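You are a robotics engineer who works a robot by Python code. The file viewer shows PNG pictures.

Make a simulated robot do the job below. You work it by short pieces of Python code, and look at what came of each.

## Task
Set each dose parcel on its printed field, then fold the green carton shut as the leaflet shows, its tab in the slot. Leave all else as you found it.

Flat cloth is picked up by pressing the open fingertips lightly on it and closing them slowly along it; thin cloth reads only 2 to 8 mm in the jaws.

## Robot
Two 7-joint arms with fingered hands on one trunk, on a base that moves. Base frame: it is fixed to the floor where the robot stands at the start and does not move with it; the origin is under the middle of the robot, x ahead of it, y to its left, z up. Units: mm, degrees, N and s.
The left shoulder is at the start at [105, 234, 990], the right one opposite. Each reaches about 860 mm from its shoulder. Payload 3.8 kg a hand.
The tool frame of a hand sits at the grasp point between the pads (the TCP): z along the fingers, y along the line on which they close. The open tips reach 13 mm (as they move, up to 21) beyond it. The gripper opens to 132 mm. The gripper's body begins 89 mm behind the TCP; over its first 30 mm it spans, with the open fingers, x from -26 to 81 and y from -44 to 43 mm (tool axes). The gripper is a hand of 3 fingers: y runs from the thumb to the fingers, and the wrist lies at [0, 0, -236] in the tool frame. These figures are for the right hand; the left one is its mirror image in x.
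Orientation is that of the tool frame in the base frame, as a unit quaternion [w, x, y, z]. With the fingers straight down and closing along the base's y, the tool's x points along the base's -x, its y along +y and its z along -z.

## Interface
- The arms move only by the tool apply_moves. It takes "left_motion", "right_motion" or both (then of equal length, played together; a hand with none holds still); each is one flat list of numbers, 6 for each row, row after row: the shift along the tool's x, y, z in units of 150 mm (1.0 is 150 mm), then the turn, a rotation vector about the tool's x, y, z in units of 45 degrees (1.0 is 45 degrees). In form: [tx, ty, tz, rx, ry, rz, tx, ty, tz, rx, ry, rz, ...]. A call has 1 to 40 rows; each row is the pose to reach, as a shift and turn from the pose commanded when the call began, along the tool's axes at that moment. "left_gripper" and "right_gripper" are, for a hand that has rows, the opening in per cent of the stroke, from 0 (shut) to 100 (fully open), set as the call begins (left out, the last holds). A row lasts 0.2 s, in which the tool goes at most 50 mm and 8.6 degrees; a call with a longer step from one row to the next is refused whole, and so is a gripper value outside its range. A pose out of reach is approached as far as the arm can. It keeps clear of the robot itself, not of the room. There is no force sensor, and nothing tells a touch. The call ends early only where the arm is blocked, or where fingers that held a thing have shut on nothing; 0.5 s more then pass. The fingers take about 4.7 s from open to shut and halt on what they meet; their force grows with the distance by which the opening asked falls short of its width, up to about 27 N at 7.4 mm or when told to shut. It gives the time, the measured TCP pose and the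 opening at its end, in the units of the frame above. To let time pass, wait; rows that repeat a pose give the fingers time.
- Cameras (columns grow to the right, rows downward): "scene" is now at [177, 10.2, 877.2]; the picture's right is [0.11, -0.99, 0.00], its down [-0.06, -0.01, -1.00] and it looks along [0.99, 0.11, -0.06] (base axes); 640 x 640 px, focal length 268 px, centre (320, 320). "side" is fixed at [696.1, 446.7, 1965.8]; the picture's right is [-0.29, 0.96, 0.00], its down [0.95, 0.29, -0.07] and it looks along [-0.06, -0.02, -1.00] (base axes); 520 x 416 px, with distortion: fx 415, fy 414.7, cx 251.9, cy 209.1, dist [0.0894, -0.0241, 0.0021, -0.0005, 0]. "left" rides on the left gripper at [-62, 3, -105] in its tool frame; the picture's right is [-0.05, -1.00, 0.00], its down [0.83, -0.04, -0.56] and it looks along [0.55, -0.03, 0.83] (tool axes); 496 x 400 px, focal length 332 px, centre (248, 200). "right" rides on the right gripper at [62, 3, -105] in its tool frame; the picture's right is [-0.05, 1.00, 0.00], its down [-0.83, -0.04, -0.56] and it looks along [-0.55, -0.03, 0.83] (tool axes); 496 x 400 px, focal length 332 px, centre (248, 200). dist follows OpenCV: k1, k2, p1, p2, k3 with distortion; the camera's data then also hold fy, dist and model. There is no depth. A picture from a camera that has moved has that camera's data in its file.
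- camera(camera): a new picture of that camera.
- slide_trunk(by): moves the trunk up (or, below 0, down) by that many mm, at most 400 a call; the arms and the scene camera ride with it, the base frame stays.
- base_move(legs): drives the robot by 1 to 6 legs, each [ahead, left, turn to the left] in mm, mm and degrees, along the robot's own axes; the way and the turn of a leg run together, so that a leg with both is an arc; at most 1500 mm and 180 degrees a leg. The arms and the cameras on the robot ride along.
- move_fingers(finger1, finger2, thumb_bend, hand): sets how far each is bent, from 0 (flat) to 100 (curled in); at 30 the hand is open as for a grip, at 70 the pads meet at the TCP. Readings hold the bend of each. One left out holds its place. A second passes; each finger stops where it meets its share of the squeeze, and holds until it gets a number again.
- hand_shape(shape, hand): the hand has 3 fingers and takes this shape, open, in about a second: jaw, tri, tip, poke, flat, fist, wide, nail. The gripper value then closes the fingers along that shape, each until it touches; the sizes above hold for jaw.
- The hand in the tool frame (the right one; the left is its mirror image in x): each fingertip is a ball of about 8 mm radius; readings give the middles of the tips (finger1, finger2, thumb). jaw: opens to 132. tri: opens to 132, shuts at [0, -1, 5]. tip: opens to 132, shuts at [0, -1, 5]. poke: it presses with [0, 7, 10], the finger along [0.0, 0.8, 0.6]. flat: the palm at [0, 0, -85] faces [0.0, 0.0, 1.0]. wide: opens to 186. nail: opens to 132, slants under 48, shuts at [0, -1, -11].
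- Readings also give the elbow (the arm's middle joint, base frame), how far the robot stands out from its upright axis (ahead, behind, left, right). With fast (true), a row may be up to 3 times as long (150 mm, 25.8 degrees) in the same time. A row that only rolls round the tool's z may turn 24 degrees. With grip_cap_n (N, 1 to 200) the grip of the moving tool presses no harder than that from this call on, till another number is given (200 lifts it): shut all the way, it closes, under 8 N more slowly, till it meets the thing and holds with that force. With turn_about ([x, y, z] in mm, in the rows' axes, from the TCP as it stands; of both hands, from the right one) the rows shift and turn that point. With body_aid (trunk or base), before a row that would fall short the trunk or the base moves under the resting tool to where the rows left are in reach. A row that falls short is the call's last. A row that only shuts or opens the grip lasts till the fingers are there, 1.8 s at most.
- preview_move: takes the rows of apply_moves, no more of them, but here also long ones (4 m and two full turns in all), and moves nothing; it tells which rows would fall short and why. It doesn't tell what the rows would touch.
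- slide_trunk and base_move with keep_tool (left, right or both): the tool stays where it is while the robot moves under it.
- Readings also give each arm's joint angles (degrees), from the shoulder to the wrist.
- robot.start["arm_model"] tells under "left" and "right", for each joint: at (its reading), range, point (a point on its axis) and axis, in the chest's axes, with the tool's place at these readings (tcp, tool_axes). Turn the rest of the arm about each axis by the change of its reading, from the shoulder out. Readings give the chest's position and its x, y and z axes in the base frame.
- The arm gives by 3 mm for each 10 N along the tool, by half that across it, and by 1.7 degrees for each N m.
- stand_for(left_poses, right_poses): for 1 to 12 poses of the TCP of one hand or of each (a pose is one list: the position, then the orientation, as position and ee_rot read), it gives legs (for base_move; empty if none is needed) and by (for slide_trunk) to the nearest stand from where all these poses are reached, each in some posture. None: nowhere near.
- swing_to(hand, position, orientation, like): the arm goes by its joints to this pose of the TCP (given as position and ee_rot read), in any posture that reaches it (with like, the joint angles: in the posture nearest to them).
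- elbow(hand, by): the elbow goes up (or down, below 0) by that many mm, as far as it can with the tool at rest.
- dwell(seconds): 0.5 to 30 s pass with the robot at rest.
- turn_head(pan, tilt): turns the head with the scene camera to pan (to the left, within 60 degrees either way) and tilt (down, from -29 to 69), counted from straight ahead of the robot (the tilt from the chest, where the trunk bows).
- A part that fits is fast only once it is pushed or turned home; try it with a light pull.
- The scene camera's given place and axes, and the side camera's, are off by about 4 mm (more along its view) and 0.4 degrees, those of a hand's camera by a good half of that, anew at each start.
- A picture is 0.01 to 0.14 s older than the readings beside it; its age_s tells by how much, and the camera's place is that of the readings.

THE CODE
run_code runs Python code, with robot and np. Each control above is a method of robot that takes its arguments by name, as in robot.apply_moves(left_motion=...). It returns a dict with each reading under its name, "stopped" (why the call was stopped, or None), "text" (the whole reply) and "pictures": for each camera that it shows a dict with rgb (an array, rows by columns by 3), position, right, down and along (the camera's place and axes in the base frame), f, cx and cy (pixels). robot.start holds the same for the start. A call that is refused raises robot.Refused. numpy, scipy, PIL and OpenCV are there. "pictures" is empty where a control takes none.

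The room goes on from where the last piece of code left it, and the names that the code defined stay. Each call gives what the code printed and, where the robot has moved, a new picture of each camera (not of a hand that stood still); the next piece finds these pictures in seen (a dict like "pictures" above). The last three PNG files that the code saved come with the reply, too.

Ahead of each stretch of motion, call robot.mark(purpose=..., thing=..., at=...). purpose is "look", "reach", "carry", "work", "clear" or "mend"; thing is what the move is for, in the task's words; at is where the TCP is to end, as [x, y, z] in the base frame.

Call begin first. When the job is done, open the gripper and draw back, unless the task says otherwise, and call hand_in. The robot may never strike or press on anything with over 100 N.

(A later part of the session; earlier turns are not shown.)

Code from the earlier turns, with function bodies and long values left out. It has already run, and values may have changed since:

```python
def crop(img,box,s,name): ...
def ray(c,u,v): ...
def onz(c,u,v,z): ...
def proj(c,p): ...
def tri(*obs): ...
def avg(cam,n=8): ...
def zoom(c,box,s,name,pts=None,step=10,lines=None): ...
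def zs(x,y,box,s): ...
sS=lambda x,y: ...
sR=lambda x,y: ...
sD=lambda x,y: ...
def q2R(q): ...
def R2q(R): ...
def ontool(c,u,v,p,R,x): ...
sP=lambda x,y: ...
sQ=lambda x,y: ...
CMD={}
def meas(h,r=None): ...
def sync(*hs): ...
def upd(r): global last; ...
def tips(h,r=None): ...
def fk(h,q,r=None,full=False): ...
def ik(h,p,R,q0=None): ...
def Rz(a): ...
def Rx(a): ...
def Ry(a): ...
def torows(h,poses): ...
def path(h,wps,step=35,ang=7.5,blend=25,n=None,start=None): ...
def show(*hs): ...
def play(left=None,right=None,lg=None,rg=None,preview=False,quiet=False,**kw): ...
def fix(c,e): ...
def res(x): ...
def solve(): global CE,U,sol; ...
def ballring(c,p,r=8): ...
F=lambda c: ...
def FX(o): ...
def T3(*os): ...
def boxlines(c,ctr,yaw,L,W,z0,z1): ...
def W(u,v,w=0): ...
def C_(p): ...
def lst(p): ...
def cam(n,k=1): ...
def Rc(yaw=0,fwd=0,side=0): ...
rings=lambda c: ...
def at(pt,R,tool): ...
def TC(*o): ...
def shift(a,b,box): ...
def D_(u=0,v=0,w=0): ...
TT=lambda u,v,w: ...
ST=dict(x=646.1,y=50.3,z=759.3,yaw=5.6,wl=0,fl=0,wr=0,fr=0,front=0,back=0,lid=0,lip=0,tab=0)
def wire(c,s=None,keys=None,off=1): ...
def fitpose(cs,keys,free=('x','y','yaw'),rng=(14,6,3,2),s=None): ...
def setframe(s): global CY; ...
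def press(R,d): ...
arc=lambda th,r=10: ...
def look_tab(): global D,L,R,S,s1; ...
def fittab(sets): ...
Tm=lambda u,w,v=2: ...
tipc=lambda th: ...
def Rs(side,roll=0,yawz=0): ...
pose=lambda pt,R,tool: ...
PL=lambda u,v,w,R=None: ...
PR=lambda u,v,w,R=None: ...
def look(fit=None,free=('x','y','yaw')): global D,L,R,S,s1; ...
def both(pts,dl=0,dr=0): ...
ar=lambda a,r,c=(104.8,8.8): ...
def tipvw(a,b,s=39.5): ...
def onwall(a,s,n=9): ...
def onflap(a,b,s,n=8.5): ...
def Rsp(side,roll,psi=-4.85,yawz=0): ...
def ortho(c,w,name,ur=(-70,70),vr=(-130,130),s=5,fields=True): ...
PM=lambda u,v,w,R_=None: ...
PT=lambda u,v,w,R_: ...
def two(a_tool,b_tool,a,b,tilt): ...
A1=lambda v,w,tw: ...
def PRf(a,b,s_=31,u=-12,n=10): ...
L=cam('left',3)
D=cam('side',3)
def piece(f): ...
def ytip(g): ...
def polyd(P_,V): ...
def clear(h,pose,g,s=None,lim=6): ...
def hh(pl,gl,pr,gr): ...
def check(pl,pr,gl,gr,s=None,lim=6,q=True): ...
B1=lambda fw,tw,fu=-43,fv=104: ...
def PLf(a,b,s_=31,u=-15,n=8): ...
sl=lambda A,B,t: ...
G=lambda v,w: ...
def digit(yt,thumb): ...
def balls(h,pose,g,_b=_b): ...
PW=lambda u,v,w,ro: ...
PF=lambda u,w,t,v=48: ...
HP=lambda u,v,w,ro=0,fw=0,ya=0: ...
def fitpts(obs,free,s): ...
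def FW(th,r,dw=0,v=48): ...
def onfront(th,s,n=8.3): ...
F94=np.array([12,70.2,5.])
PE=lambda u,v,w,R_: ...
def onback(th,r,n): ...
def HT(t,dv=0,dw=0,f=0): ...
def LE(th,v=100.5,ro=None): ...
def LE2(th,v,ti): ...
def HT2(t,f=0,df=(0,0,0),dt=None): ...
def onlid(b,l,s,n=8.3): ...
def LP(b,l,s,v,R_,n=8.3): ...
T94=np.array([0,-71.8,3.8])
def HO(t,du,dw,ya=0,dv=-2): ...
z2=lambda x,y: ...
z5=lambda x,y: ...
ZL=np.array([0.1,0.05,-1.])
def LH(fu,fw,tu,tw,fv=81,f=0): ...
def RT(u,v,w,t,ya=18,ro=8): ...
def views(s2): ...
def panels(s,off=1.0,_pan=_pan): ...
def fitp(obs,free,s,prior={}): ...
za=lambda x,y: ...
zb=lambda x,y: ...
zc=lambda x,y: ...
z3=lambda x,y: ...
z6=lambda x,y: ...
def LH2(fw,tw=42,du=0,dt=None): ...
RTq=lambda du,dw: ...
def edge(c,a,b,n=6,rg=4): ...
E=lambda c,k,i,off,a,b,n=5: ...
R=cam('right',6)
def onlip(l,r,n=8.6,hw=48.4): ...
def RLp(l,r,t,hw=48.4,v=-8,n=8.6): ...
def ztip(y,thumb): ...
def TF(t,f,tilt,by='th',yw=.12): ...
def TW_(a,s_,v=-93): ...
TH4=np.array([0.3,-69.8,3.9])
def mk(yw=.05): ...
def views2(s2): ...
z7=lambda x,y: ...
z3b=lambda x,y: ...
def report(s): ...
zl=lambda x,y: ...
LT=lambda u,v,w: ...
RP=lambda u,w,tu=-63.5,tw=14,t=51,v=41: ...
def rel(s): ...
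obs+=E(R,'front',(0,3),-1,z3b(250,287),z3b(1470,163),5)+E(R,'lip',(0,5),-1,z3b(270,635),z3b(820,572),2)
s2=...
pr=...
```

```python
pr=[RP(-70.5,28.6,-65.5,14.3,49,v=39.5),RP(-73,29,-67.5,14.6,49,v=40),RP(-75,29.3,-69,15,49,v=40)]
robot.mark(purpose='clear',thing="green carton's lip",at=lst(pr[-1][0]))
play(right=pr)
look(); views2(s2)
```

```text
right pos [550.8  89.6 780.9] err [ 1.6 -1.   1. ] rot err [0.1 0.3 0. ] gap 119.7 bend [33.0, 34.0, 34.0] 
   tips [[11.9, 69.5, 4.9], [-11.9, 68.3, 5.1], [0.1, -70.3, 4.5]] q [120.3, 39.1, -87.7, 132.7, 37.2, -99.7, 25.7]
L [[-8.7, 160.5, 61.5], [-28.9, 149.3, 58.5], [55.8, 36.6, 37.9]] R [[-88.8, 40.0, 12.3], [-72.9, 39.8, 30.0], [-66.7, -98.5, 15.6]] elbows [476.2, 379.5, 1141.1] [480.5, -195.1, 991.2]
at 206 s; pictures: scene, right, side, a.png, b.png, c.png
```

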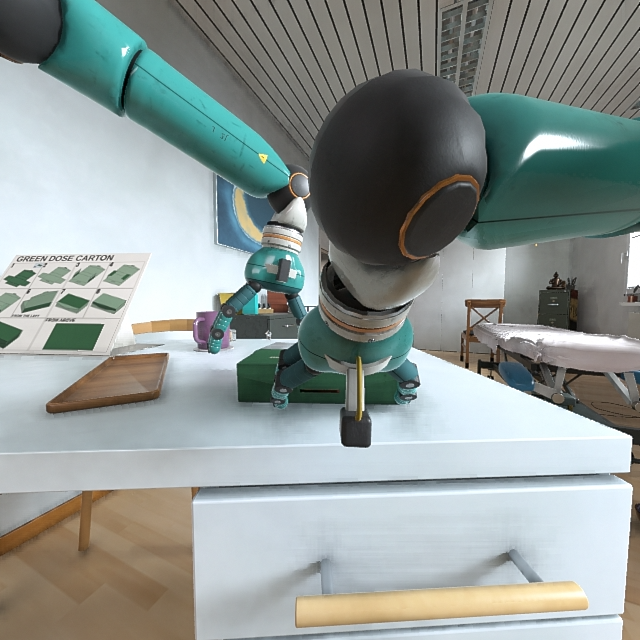

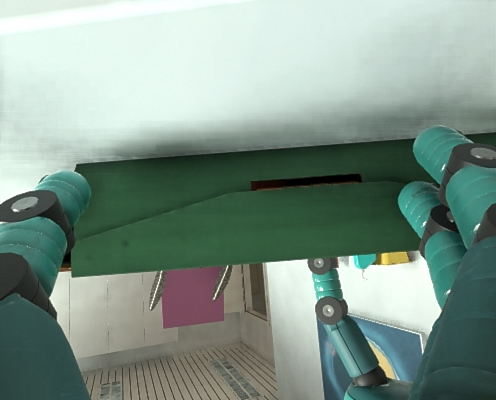

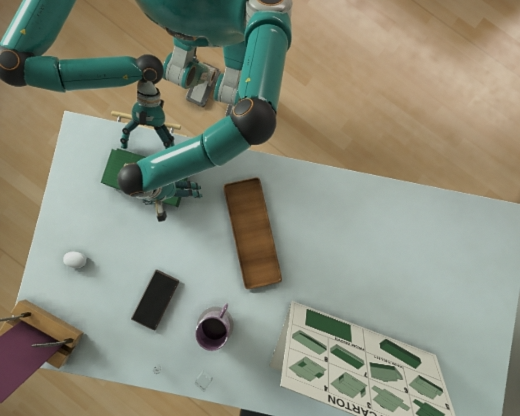

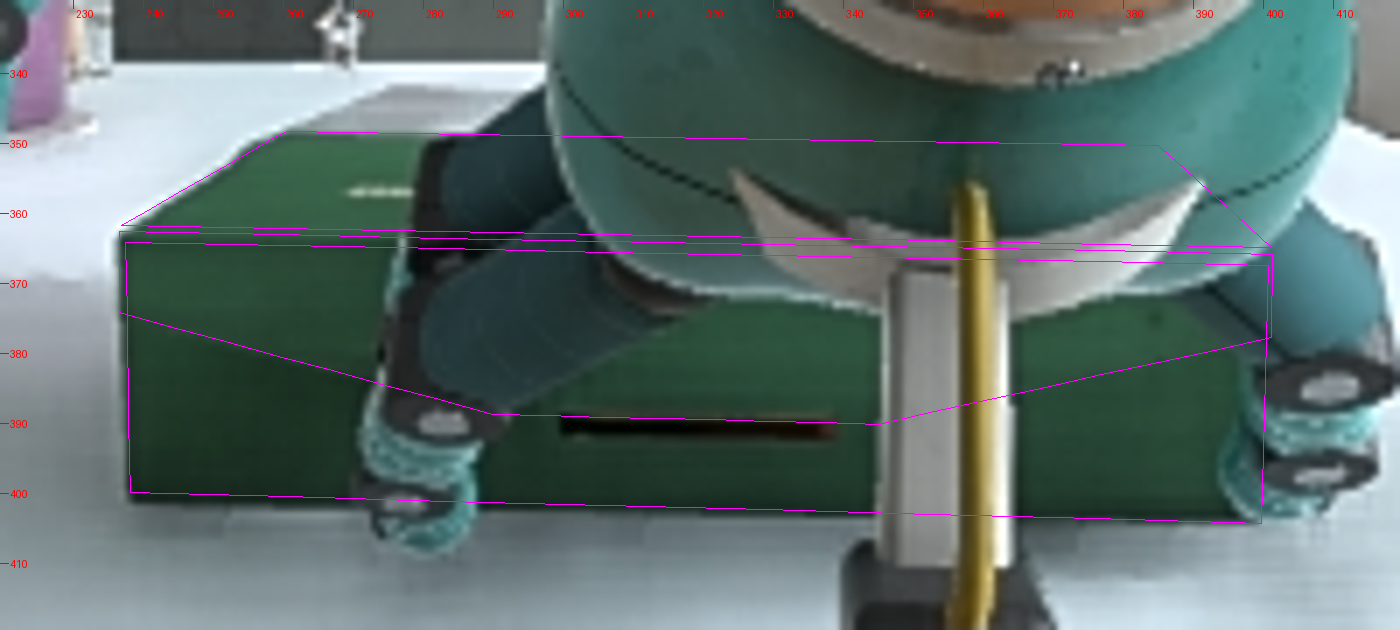

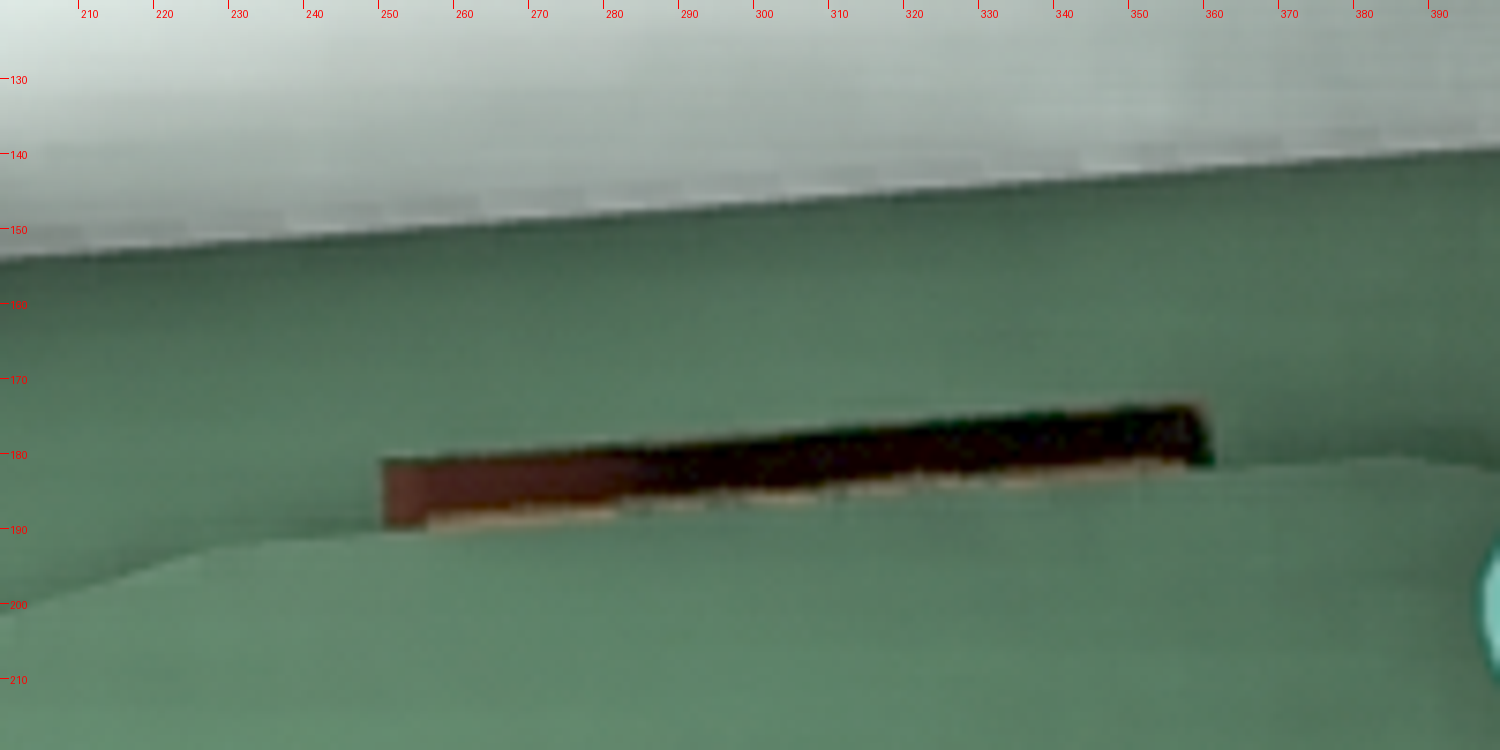

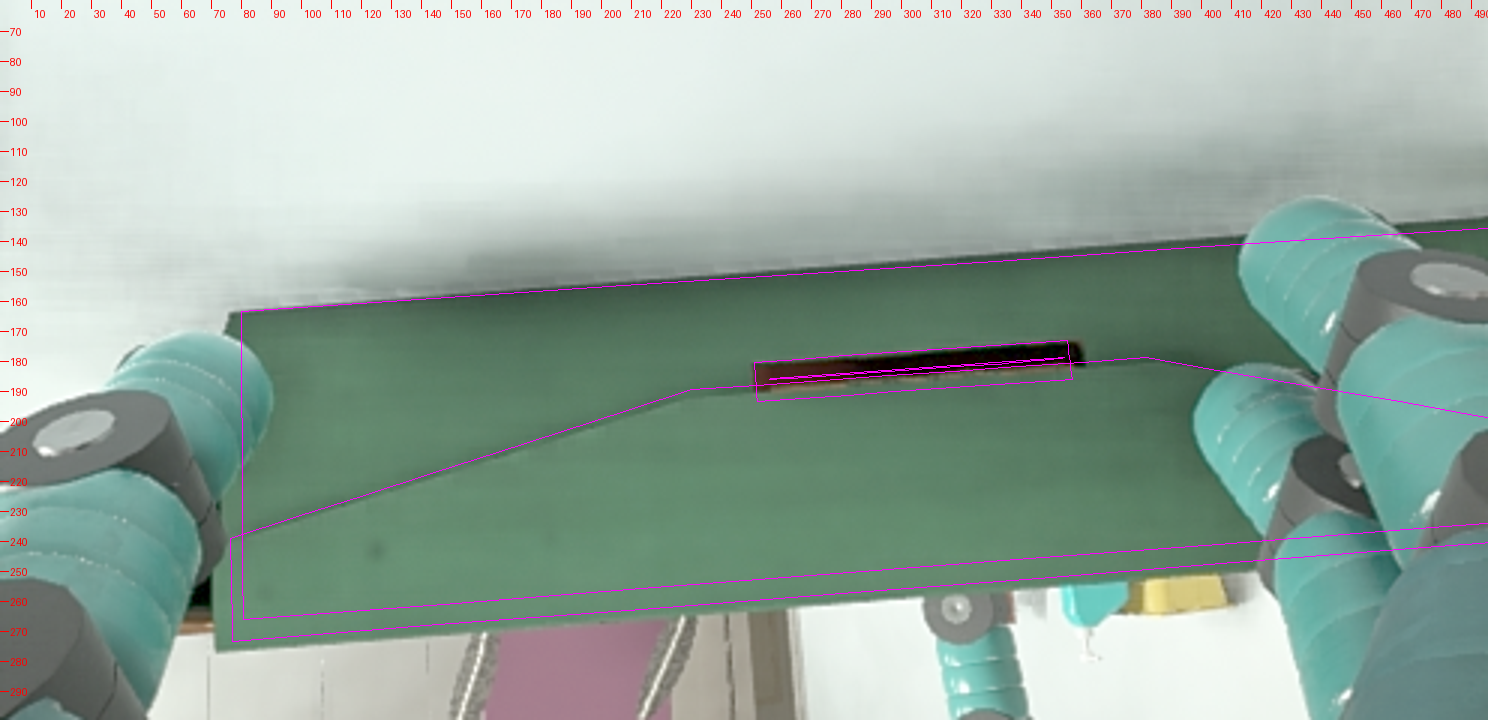

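```python
obs=[(R,'front',0,-1,z3b(229,313)),(R,'front_slot',0,-1,z7(380,458)),(R,'front_slot',3,-1,z7(1205,402)),(R,'lip',2,-1,z7(215,546)),(R,'lip',3,-1,z7(1398,456)),(R,'lip',0,-1,z3b(215,652))]
obs+=E(R,'front',(0,3),-1,z3b(270,311),z3b(1200,239),5)+E(R,'lip',(0,5),-1,z3b(290,646),z3b(840,604),2)
s2=fitp(obs,('x','y','z','yaw','front','back','lid','lip','rol'),{**s2,'lip':90,'rol':.01},prior={'back':(90,1.5),'front':(89.5,1.5)}); report(s2); rel(s2)
zoom(D,(80,120,220,230),9,'a.png',lines=wire(D,s2,['lid','wr','wl'],-1))
zoom(L,(100,40,440,400),3.4,'b.png',lines=wire(L,s2,['lid','wl','back'],-1))
zoom({**R,'rgb':(255*(R['rgb']/255.)**.55).astype(np.uint8)},(0,150,140,300),7,'c.png',lines=wire(R,s2,['wr','fr','lip'],-1))
```

```text
{'x': (625.9, 1.1), 'y': (119.9, 0.6), 'z': (760.5, 0.5), 'yaw': (1.5, 0.7), 'front': (89.9, 1.5), 'back': (92.2, 1.3), 'lid': (87.3, 1.3), 'lip': (93.6, 3.0), 'rol': (-0.4, 0.2)} 
 [-0.7, -0.2, -0.3, -0.2, 0.3, -1.0, 0.0, -0.4, -0.3, -0.1, 0.7, -0.0, -0.0, -0.2, -0.3, -0.5, -0.4, 0.3, -1.0, 1.5, 0.3]
hinge [-55.9  50.3] tab root [-54.2  19.1] tip [-41.2  18.3] slot [[-52.3, 14.4], [-52.3, 20.5]] wall top [-52.4  47.2]
[[-80.8, 41.5, 11.1], [-65.1, 39.8, 28.9], [-71.6, -98.4, 14.5], [10.1, 154.1, 60.4], [-11.1, 144.8, 57.4], [62.8, 24.7, 36.8]] lip abs 93.1 r 20.8 n 10.3
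at 206 s; pictures: a.png, b.png, c.png
```

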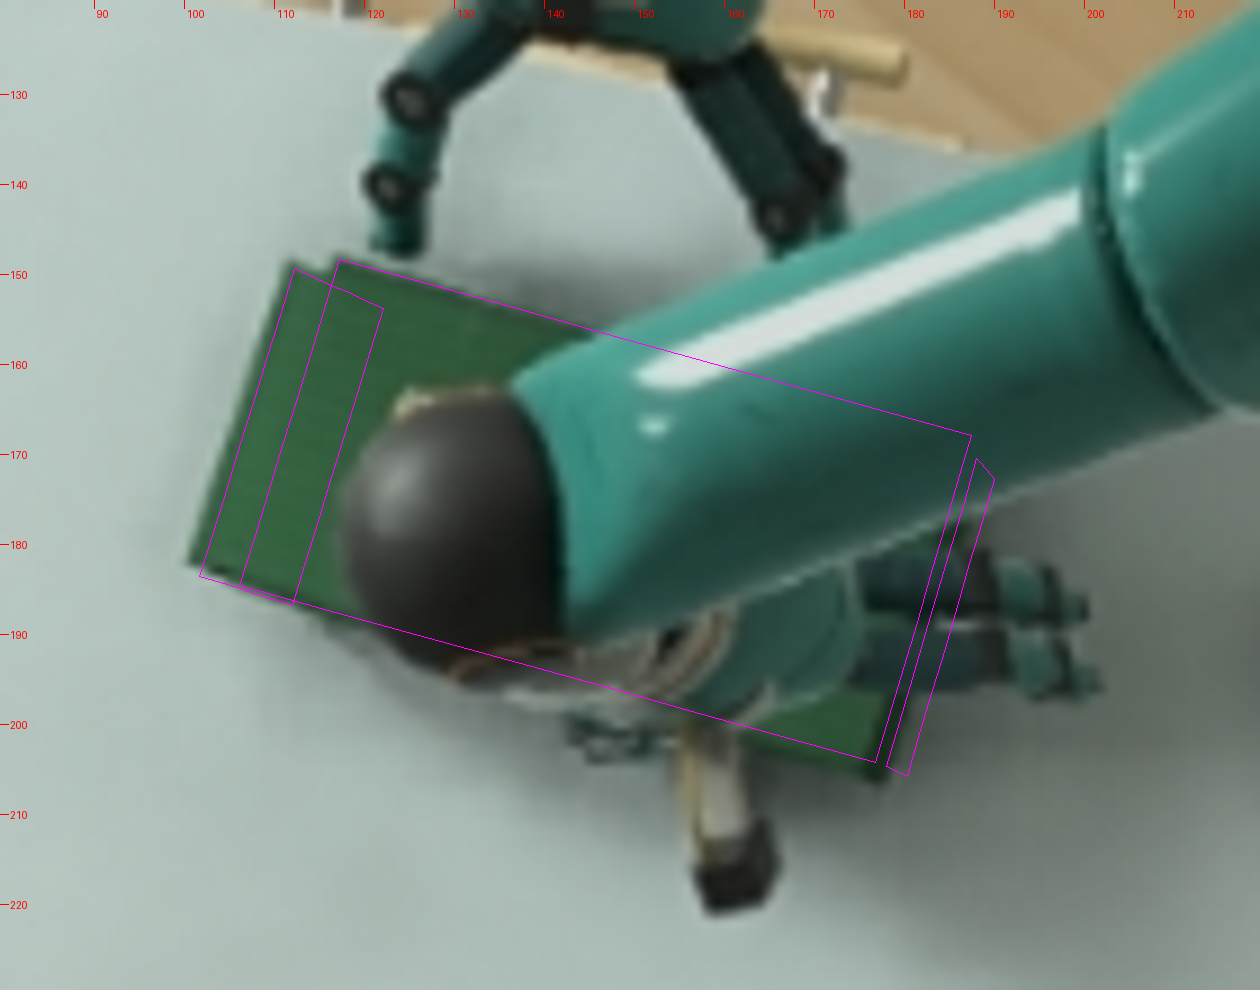

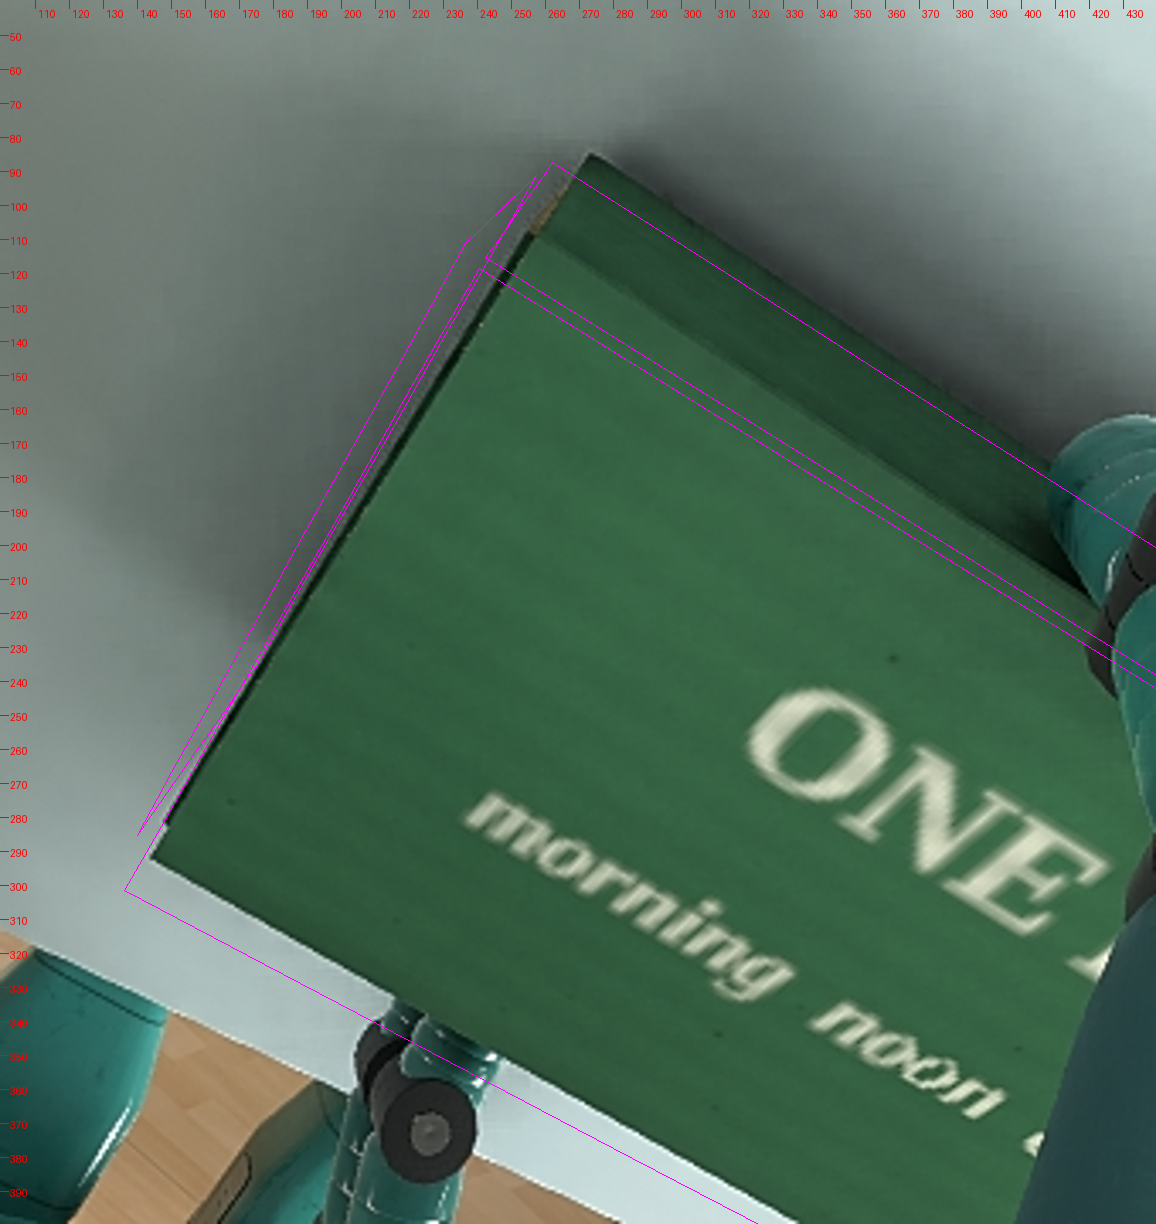

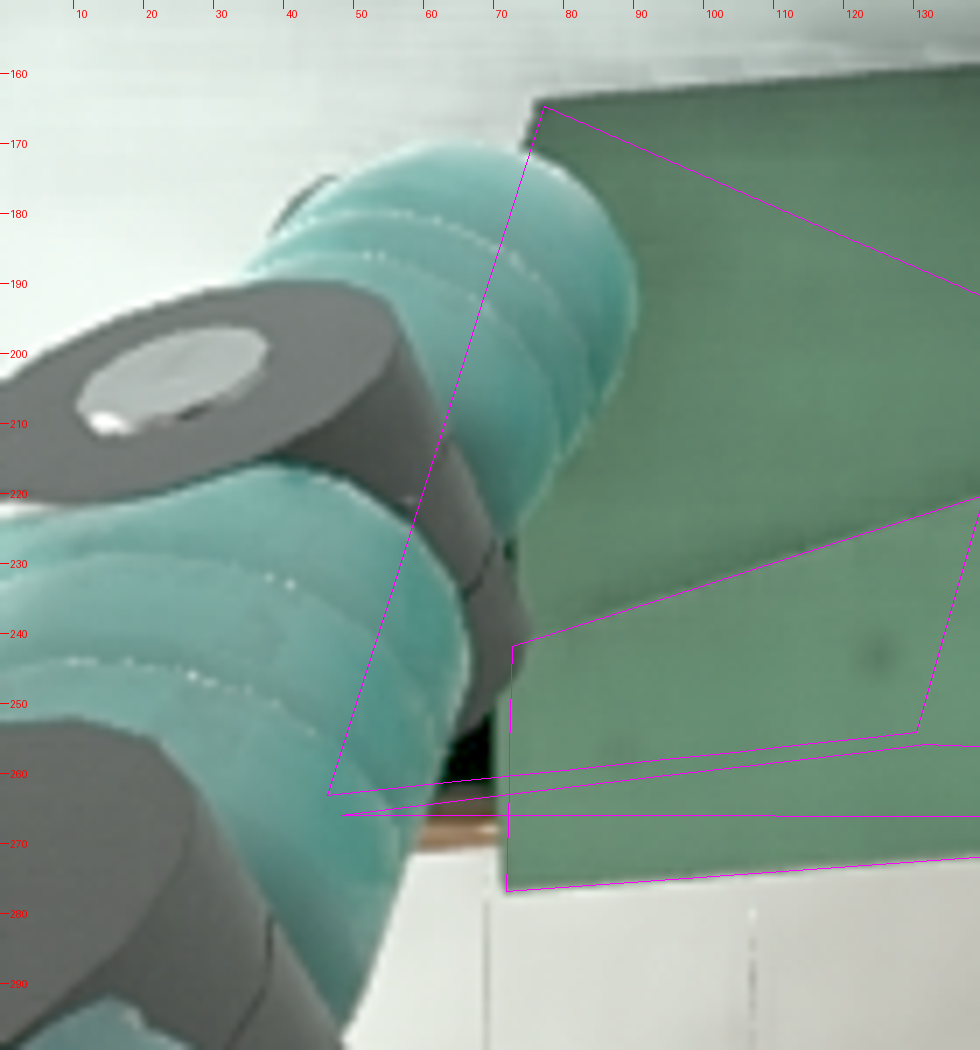

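```python
zq=lambda x,y:zs(x,y,(100,40),3.4)
obsL=E(L,'lid',(1,2),-1,zq(200,887),zq(750,1196),4)+E(L,'back',(0,3),-1,zq(620,172),zq(900,358),3)+[(L,'lid',2,-1,zq(149,859)),(L,'back',3,-1,zq(590,153))]
s3=fitp(obs+obsL,('x','y','z','yaw','front','back','lid','lip'),{**s2,'rol':0},prior={'back':(90,1.5),'front':(89.5,1.5)}); report(s3)
setframe({**s3,'z':759.35,'wr':70,'fr':105}); rel(ST)
def LF(u,v,w,tu=72,tw=20):
    Ln=np.linalg.norm(F94-T94); return two(F94,T94,(u,v,w),(tu,v-np.sqrt(Ln**2-(tu-u)**2-(tw-w)**2),tw),ZL)
def RW(u,v,w,fu=-72,fw=44,t=44,y=.33): return TF((u,v,w),(fu,fw),t,yw=y)
print(ZL,C_(CMD['left'][0]+CMD['left'][1]@T94),C_(CMD['left'][0]+CMD['left'][1]@F94),C_(CMD['right'][0]+CMD['right'][1]@TH4))
pl=path('left',[LF(-10,140,48,71,34),LF(-12,124,20,72,23),LF(-14,114,13)],step=14,blend=4,n=9)
pr=path('right',[RW(-73,-124,26,-73,37,46,.08),RW(-55,-132,31,-73,41,45,.16),RW(-22,-131,33),RW(-16,-126,33)],step=14,blend=4,n=9)
check(pl,pr,94,90,lim=8)
check([LF(-14,109,13)],[RW(-16,-109,35)],94,90,{'wr':90,'fr':90},lim=10)
print(robot.preview_move(left_motion=torows('left',pl+[LF(-14,72,13)]),right_motion=torows('right',pr+[RW(-16,-145,35)]))['text'])
print(ik('right',*RW(-16,-145,35)),ik('left',*LF(-14,72,13)))
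```

```text
{'x': (627.0, 0.4), 'y': (118.2, 0.3), 'z': (759.5, 0.2), 'yaw': (-0.2, 0.2), 'front': (89.4, 1.5), 'back': (88.9, 0.6), 'lid': (90.7, 0.6), 'lip': (84.3, 2.2)} 
 [-3.4, -0.1, -0.6, -0.3, -1.3, -1.1, -0.2, -1.0, -0.2, -1.1, 2.4, 0.8, 0.0, -0.2, -0.4, -0.6, -0.6, -0.3, -0.0, 0.3, 0.3, 0.3, 0.5, -0.3, 0.2, 0.4, -1.5, -0.8, -0.1, -1.3, -0.7, -0.1]
hinge [-53.1  50.1] tab root [-56.4  19.1] tip [-43.7  16.2] slot [[-52.4, 14.4], [-52.5, 20.5]] wall top [-52.8  47.2]
[[-83.1, 40.9, 12.3], [-67.3, 39.6, 30.0], [-69.8, -98.7, 15.6], [4.4, 156.1, 61.5], [-16.5, 146.1, 58.5], [60.9, 28.3, 37.9]] lip abs 83.9 r 21.4 n 12.1
[ 0.1  0.1 -1. ] [62.1 28.7 40. ] [-15.4 146.4  61.1] [-72.1 -97.3  15. ]
0 ('f+0', 'f-0t', 111) L {'back': ('th0', 0.7), 'lid': ('th0', 0.7)} R {'lip': ('f-0t', 5.9), 'table': ('f+0t', 4.8)} 
1 ('f+0', 'f-0t', 115) L {'back': ('th0', 4.1), 'lid': ('th0', 4.1)} R {'lip': ('f-0t', 7.2), 'table': ('f+0t', 7.4)} 
2 ('box', 'f-1', 113) L {'back': ('th1', 6.4), 'lid': ('th1', 6.4)} R {} 
3 ('box', 'f-1', 110) L {'back': ('th1', 6.3), 'lid': ('th1', 6.3)} R {} 
4 ('box', 'f-0', 106) L {'back': ('th1', 5.6), 'lid': ('th1', 5.6)} R {} 
5 ('box', 'f-0', 101) L {'back': ('th1', 4.9), 'lid': ('th1', 4.9)} R {'wr': ('th0', 6.7), 'fr': ('th0', 6.7)} 
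6 ('box', 'f-0', 96) L {'wl': ('f+1', 5.2), 'fl': ('f+1', 5.2), 'back': ('th1', 3.9), 'lid': ('th1', 3.9)} R {'wr': ('th0', 6.7), 'fr': ('th0', 6.7)} 
7 ('box', 'f-0t', 92) L {'wl': ('f+1', -0.1), 'fl': ('f+1', -0.1), 'back': ('th1', 3.2), 'lid': ('f+1', 0.3), 'table': ('f+0t', 7.6)} R {'wr': ('th0', 5.0), 'fr': ('th0', 5.0)} 
8 ('box', 'f-0t', 89) L {'wl': ('f+1', -2.8), 'fl': ('f+1', -2.8), 'back': ('th1', 2.9), 'lid': ('f+1', -2.4), 'table': ('f+0t', 5.7)} R {'wr': ('th0', 1.9), 'fr': ('th0', 1.9)} 
q [ 148.   51. -119.   92.  -68.   62.    6.] [120.  64. -87. 137.  39. -65.  -5.]
0 ('box', 'f-0', 80) L {'base': ('f+0t', 6.0), 'wl': ('f+1', -7.5), 'fl': ('f+1', -6.9), 'back': ('th1', 2.9), 'lid': ('f+1', -7.4), 'table': ('f+0t', 5.7)} R {'wr': ('th0t', -2.7), 'fr': ('th0', 0.7), 'lid': ('th0', 1.8), 'lip': ('f-0t', 9.4)} 
q [ 148.   51. -119.   92.  -68.   63.    7.] [122.  60. -89. 135.  39. -67.  -3.]
every row is in reach
left fingertips at the last pose, as now bent (base frame): [[633.0, 203.0, 775.0], [613.0, 190.0, 772.0], [698.0, 78.0, 778.0]]
right fingertips at the last pose, as now bent (base frame): [[541.0, 93.0, 786.0], [556.0, 99.0, 804.0], [611.0, -27.0, 795.0]]
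(array([121.2,  67.6, -89.9, 137.9,  38.5, -62.4,  -5.7]), 0.0036749684425318673) (array([ 147.5,   45.2, -117.5,   87.9,  -66.4,   63.3,    8.2]), 0.0010427595869512657)
at 206 s; pictures: scene, side
```

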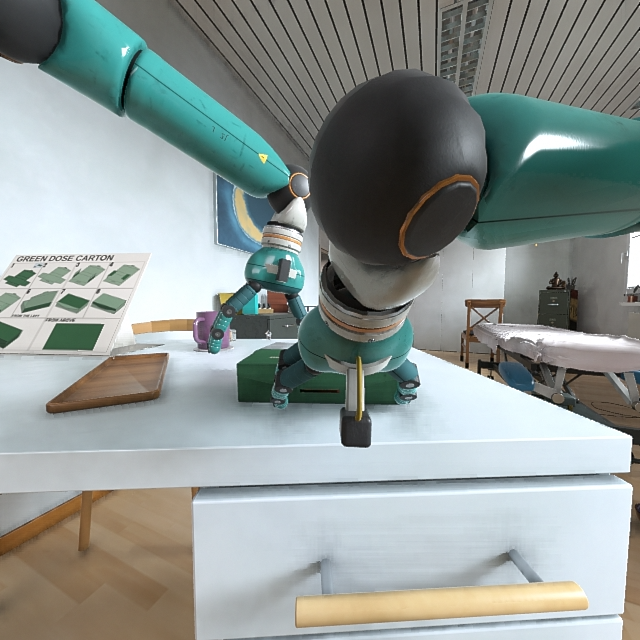

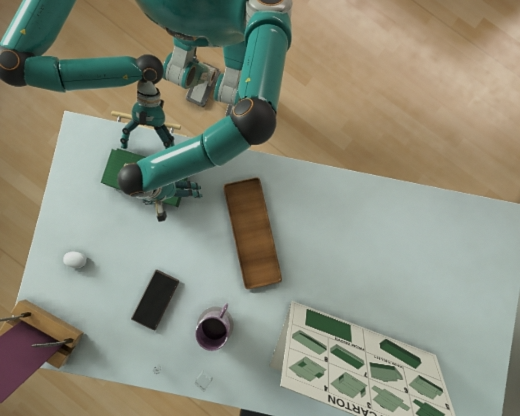

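```python
pl=path('left',[LF(-10,138,52,70,40),LF(-6,122,41,70,38),LF(-6,113,40,70,38)],step=10,blend=3,n=7)[:-1]+[LF(-6,v,40,70,38) for v in(110,104.5,99,94,89.5,85.5,82,79.5,78)]
pr=path('right',[RW(-73,-124,26,-73,37,46,.08),RW(-55,-137,31,-73,41,45,.16),RW(-12,-141,33)],step=14,blend=4,n=10)+[RW(-12,-141,w) for w in(33.5,34,34.5,35,35)]
sts=[{}]*6+[{'y':ST['y']-d} for d in(1,6.5,12,17)]+[{'y':ST['y']-d,'wr':a,'fr':178-a} for d,a in((21.5,73),(25.5,79),(29,85),(31,88),(32,90))]
check(pl,pr,94,90,sts,lim=5)
t=robot.preview_move(left_motion=torows('left',pl),right_motion=torows('right',pr))['text']; assert 'every row' in t,t
```

```text
0 ('f+0', 'f-0t', 110) L {'back': ('th0', 1.1), 'lid': ('th0', 1.1)} R {'table': ('f+0t', 4.8)} 
1 ('f+0', 'f-0t', 113) L {} R {} 
2 ('box', 'f-1', 114) L {} R {} 
3 ('box', 'f-1', 112) L {} R {} 
4 ('box', 'f-1', 110) L {} R {} 
5 ('box', 'f-1', 109) L {'wl': ('f+0', 3.7), 'fl': ('f+0', 3.7), 'lid': ('f+0', 4.7)} R {} 
6 ('box', 'f-1', 107) L {'wl': ('f+0', -1.3), 'fl': ('f+0', -1.3), 'lid': ('f+0', -0.3)} R {} 
7 ('box', 'f-0', 107) L {'wl': ('f+0', -1.3), 'fl': ('f+0', -1.3), 'lid': ('f+0', -0.3)} R {} 
8 ('box', 'f-0', 106) L {'wl': ('f+0', -1.3), 'fl': ('f+0', -1.3), 'lid': ('f+0', -0.3)} R {'wr': ('th0', 4.6), 'fr': ('th0', 4.6)} 
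9 ('box', 'f-0', 104) L {'wl': ('f+0', -1.3), 'fl': ('f+0', -1.3), 'lid': ('f+0', -0.3)} R {'wr': ('th0t', 0.0), 'fr': ('th0', 0.2)} 
10 ('box', 'f-0', 103) L {'wl': ('f+0', -1.3), 'fl': ('f+0', -1.3), 'lid': ('f+0', -0.3), 'M': ('f+0t', 2.8)} R {'wr': ('th0t', -2.5), 'fr': ('th0', -1.7)} 
11 ('box', 'f-1', 101) L {'wl': ('f+0', -1.3), 'fl': ('f+0', -1.3), 'lid': ('f+0', -0.3), 'M': ('f+0t', 1.5)} R {'wr': ('th0t', -2.7), 'fr': ('th0', -1.0)} 
12 ('box', 'f-1', 100) L {'wl': ('f+0', -1.3), 'fl': ('f+0', -1.3), 'lid': ('f+0', -0.3), 'M': ('f+0t', 1.2)} R {'wr': ('th0t', -2.6), 'fr': ('th0', 0.2)} 
13 ('f+1', 'f-0t', 99) L {'wl': ('f+0', -1.8), 'fl': ('f+0', -1.8), 'lid': ('f+0', -0.8), 'M': ('f+0t', 1.2)} R {'wr': ('th0t', -2.9), 'fr': ('th0', 0.4), 'lid': ('th0', 3.1)} 
14 ('f+1', 'f-0t', 98) L {'wl': ('f+0', -2.3), 'fl': ('f+0', -2.3), 'lid': ('f+0', -1.3), 'M': ('f+0t', 1.2)} R {'wr': ('th0t', -2.7), 'fr': ('th0', 1.0), 'lid': ('th0', 2.2)} 
q [ 148.   44. -116.   84.  -64.   70.    0.] [120.  68. -88. 137.  39. -61.  -9.]
at 206 s; pictures: scene, side
```

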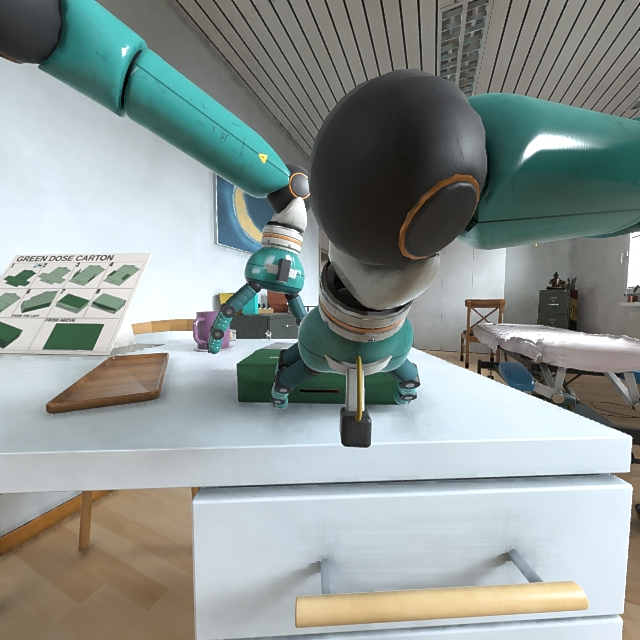

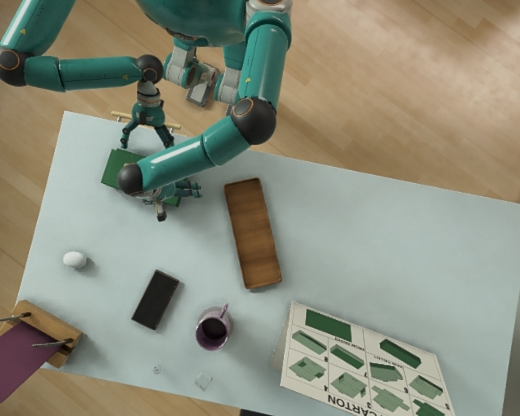

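```python
robot.mark(purpose='work',thing="green carton's right side wall",at=lst(pr[-1][0]))
play(left=pl,right=pr)
look(); s2={**ST,'y':ST['y']-31,'wr':88,'fr':90,'wl':90}
def views3(s2):
    zoom(D,(70,120,210,230),9,'a.png',lines=wire(D,s2,['lid','wr','wl'],-1))
    zoom(L,(0,0,496,400),2.4,'b.png',lines=wire(L,s2,['lid','wl','back'],-1))
    zoom({**R,'rgb':(255*(R['rgb']/255.)**.55).astype(np.uint8)},(0,0,400,300),3.6,'c.png',lines=wire(R,s2,['wr','front','lip'],-1))
views3(s2)
```

```text
left pos [663.  138.9 802.4] err [-0.6  0.  -1. ] rot err [ 0.1 -0.1  0.1] gap 124.3 bend [32.0, 33.0, 32.0] 
   tips [[-11.2, 70.0, 5.8], [11.7, 69.7, 5.8], [0.5, -71.2, 4.9]] q [148.7, 43.8, -116.5, 83.7, -63.6, 69.4, 0.2]
right pos [578.7  35.4 798.8] err [ 0.6 -1.4  1.3] rot err [ 0.1 -0.   0.2] gap 121.1 bend [33.0, 34.0, 33.0] 
   tips [[11.9, 69.5, 4.9], [-11.9, 68.3, 5.1], [0.1, -70.3, 4.5]] q [119.3, 68.3, -88.0, 137.0, 39.2, -60.3, -9.4]
L [[13.8, 88.4, 40.8], [-6.2, 77.7, 38.3], [68.9, -42.0, 35.8]] R [[-86.3, -24.7, 27.7], [-71.5, -17.7, 45.1], [-10.5, -142.4, 36.0]] elbows [480.9, 354.6, 1136.8] [404.9, -339.2, 1027.1]
at 210 s; pictures: scene, right, left, side, a.png, b.png, c.png
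```

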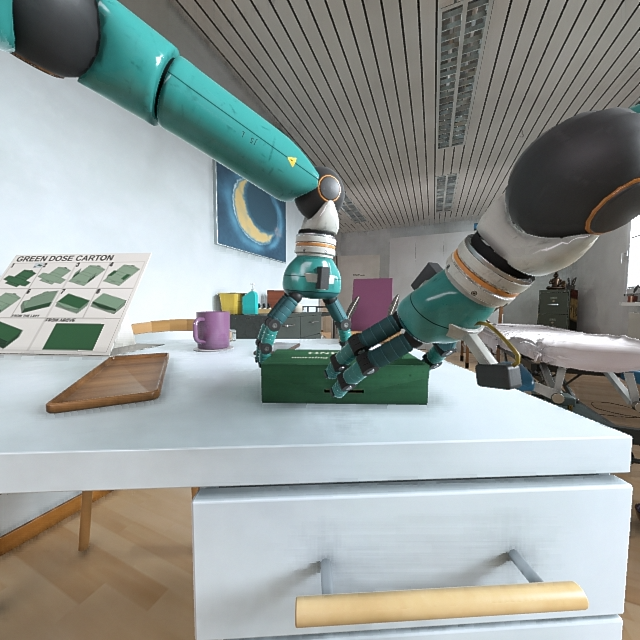

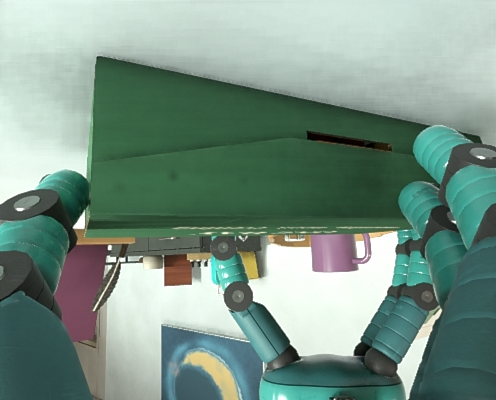

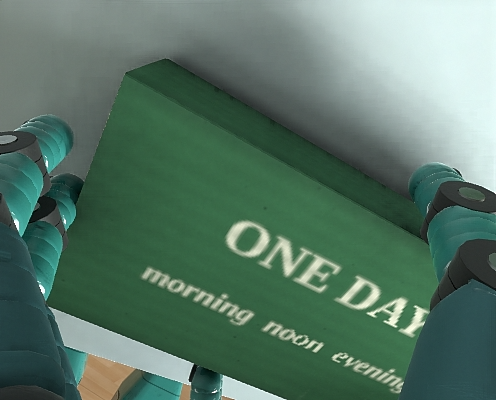

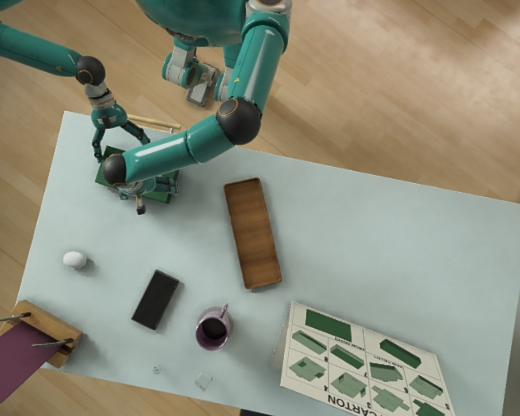

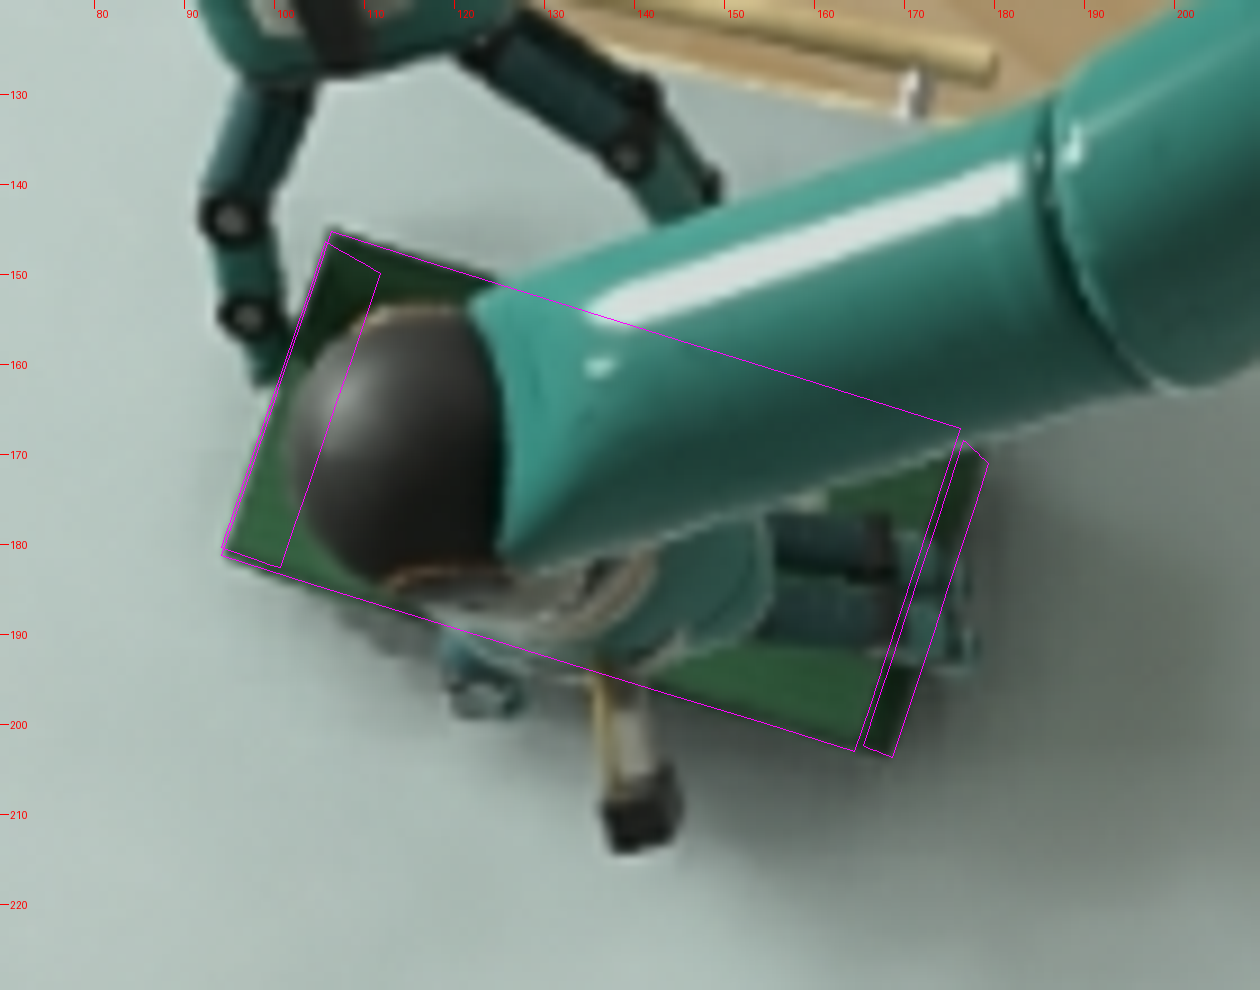

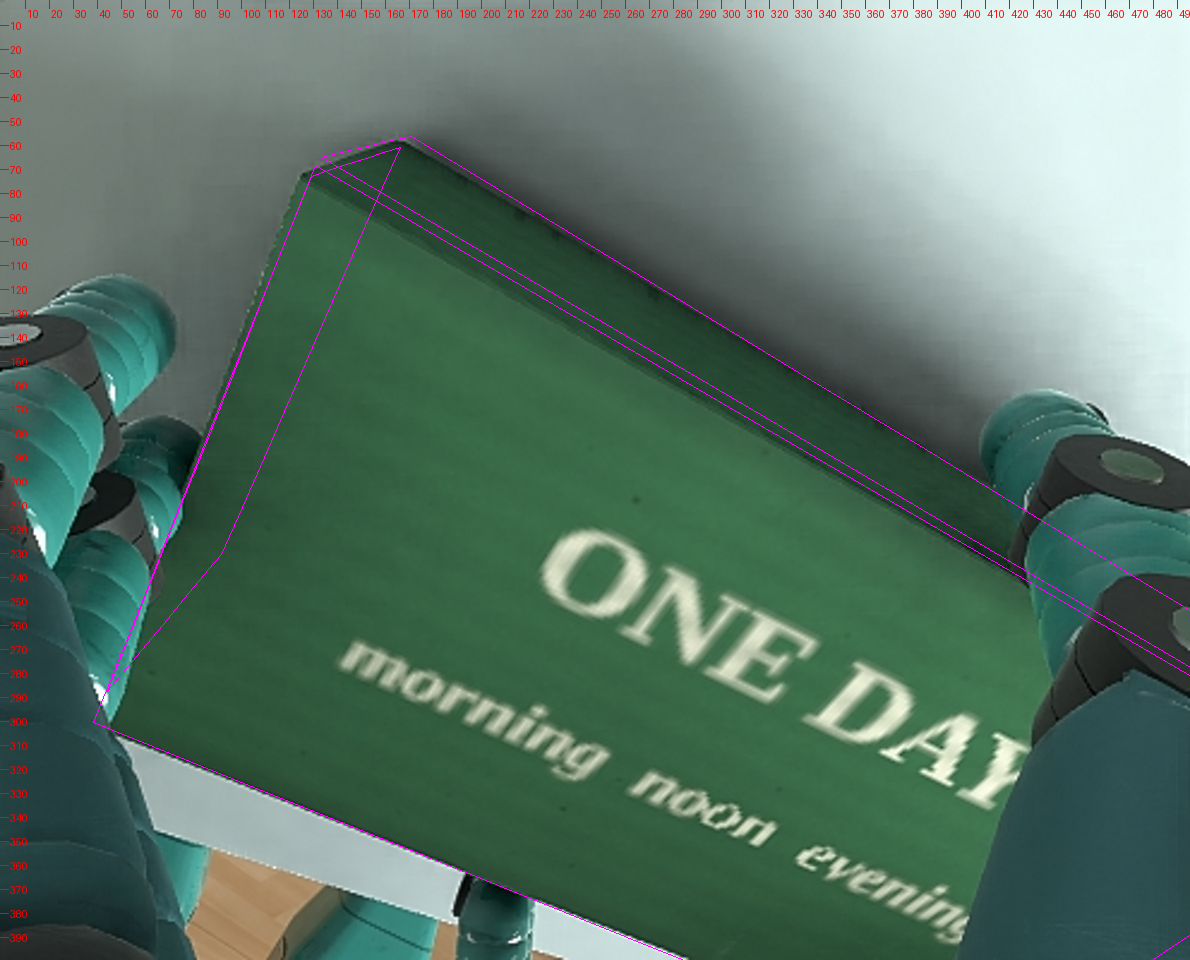

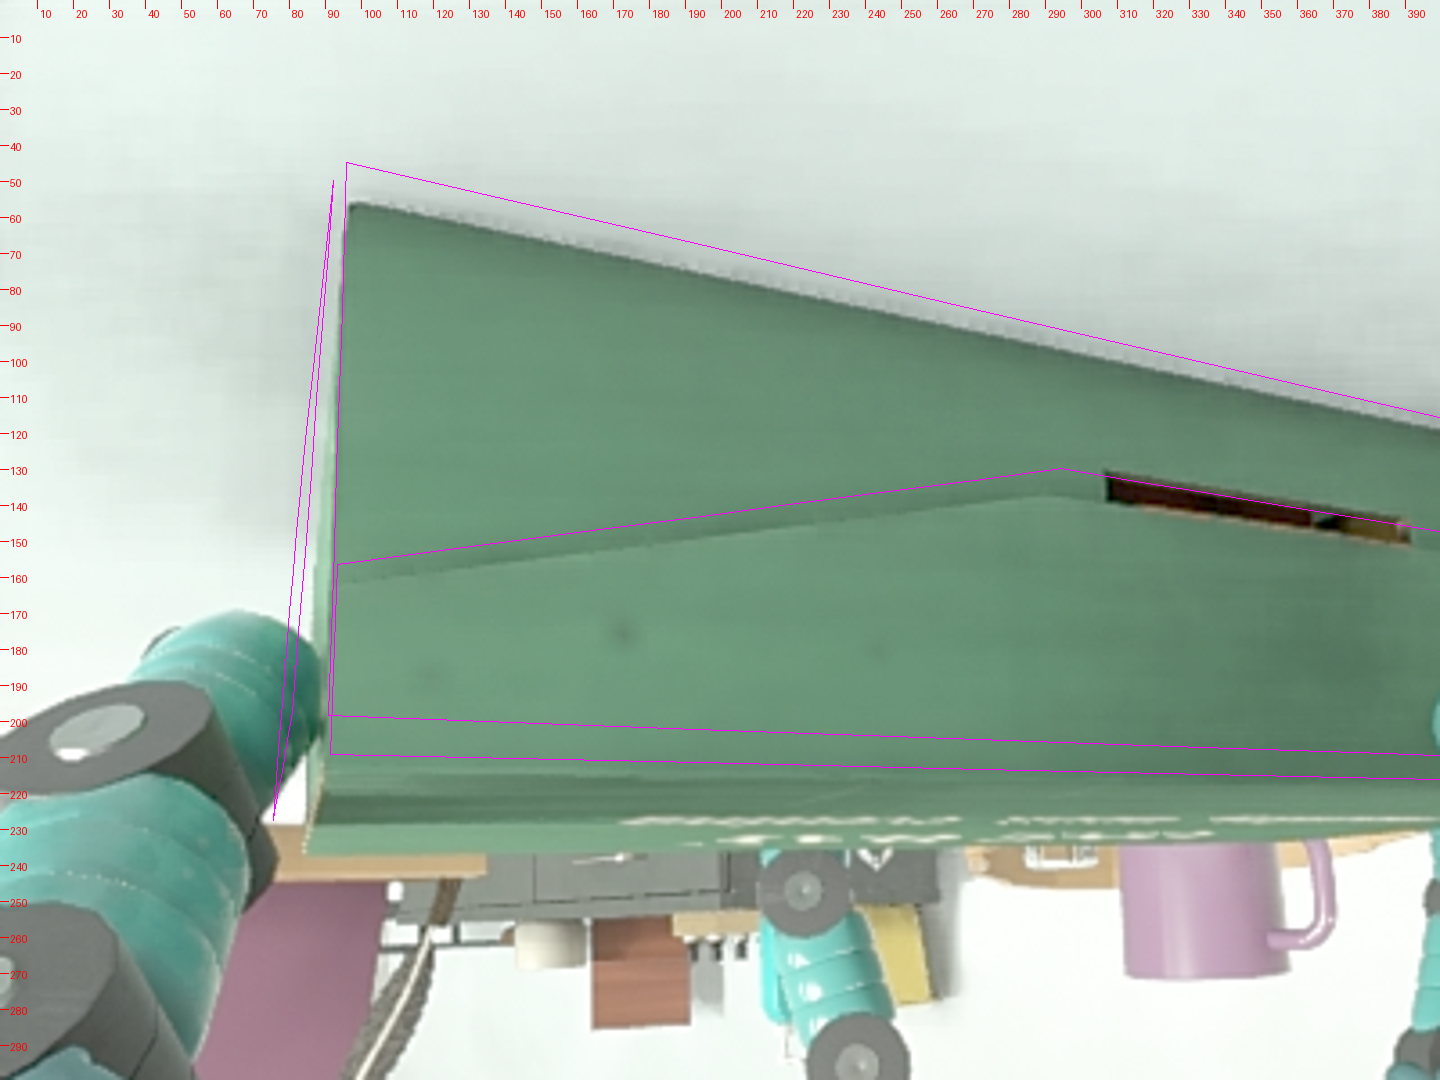

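```python
pl=[LF(-6,78,40,70,38),LF(-6,78.5,40,70,38),LF(-6,81,40.5,70.5,38.5),LF(-6,86,42,71,40),LF(-6,90,44,71.5,42)]
pr=[RW(-12,-141,32.5,fw=43),RW(-12,-142.5,31,fw=42.5),RW(-12.5,-146,31,-72.5,43),RW(-14,-152,32,-74,44),RW(-16,-157,34,-76,46)]
robot.mark(purpose='clear',thing="green carton",at=lst(pr[-1][0]))
play(left=pl,right=pr)
look(); views3({**s2,'wr':90,'y':s2['y']-.5})
```

```text
left pos [662.2 151.2 807.2] err [-2.2 -0.2 -0.2] rot err [-0.  -0.  -0.2] gap 124.7 bend [32.0, 32.0, 32.0] 
   tips [[-11.2, 70.0, 5.8], [11.9, 69.5, 6.1], [0.5, -71.2, 4.9]] q [149.2, 45.8, -116.7, 85.0, -63.8, 69.6, 0.0]
right pos [575.5  20.8 798.9] err [1.5 0.1 0.9] rot err [-0.2  0.   0. ] gap 120.6 bend [33.0, 34.0, 34.0] 
   tips [[11.9, 69.5, 4.9], [-11.9, 68.3, 5.1], [0.1, -70.3, 4.5]] q [118.4, 72.3, -87.7, 138.5, 39.7, -57.7, -10.5]
L [[12.6, 100.6, 45.5], [-7.5, 89.4, 42.6], [68.5, -29.6, 40.7]] R [[-89.5, -39.1, 29.0], [-74.5, -32.4, 46.3], [-13.8, -157.0, 34.9]] elbows [480.1, 364.5, 1138.0] [389.8, -358.4, 1032.0]
at 211 s; pictures: scene, right, left, side, a.png, b.png, c.png
```

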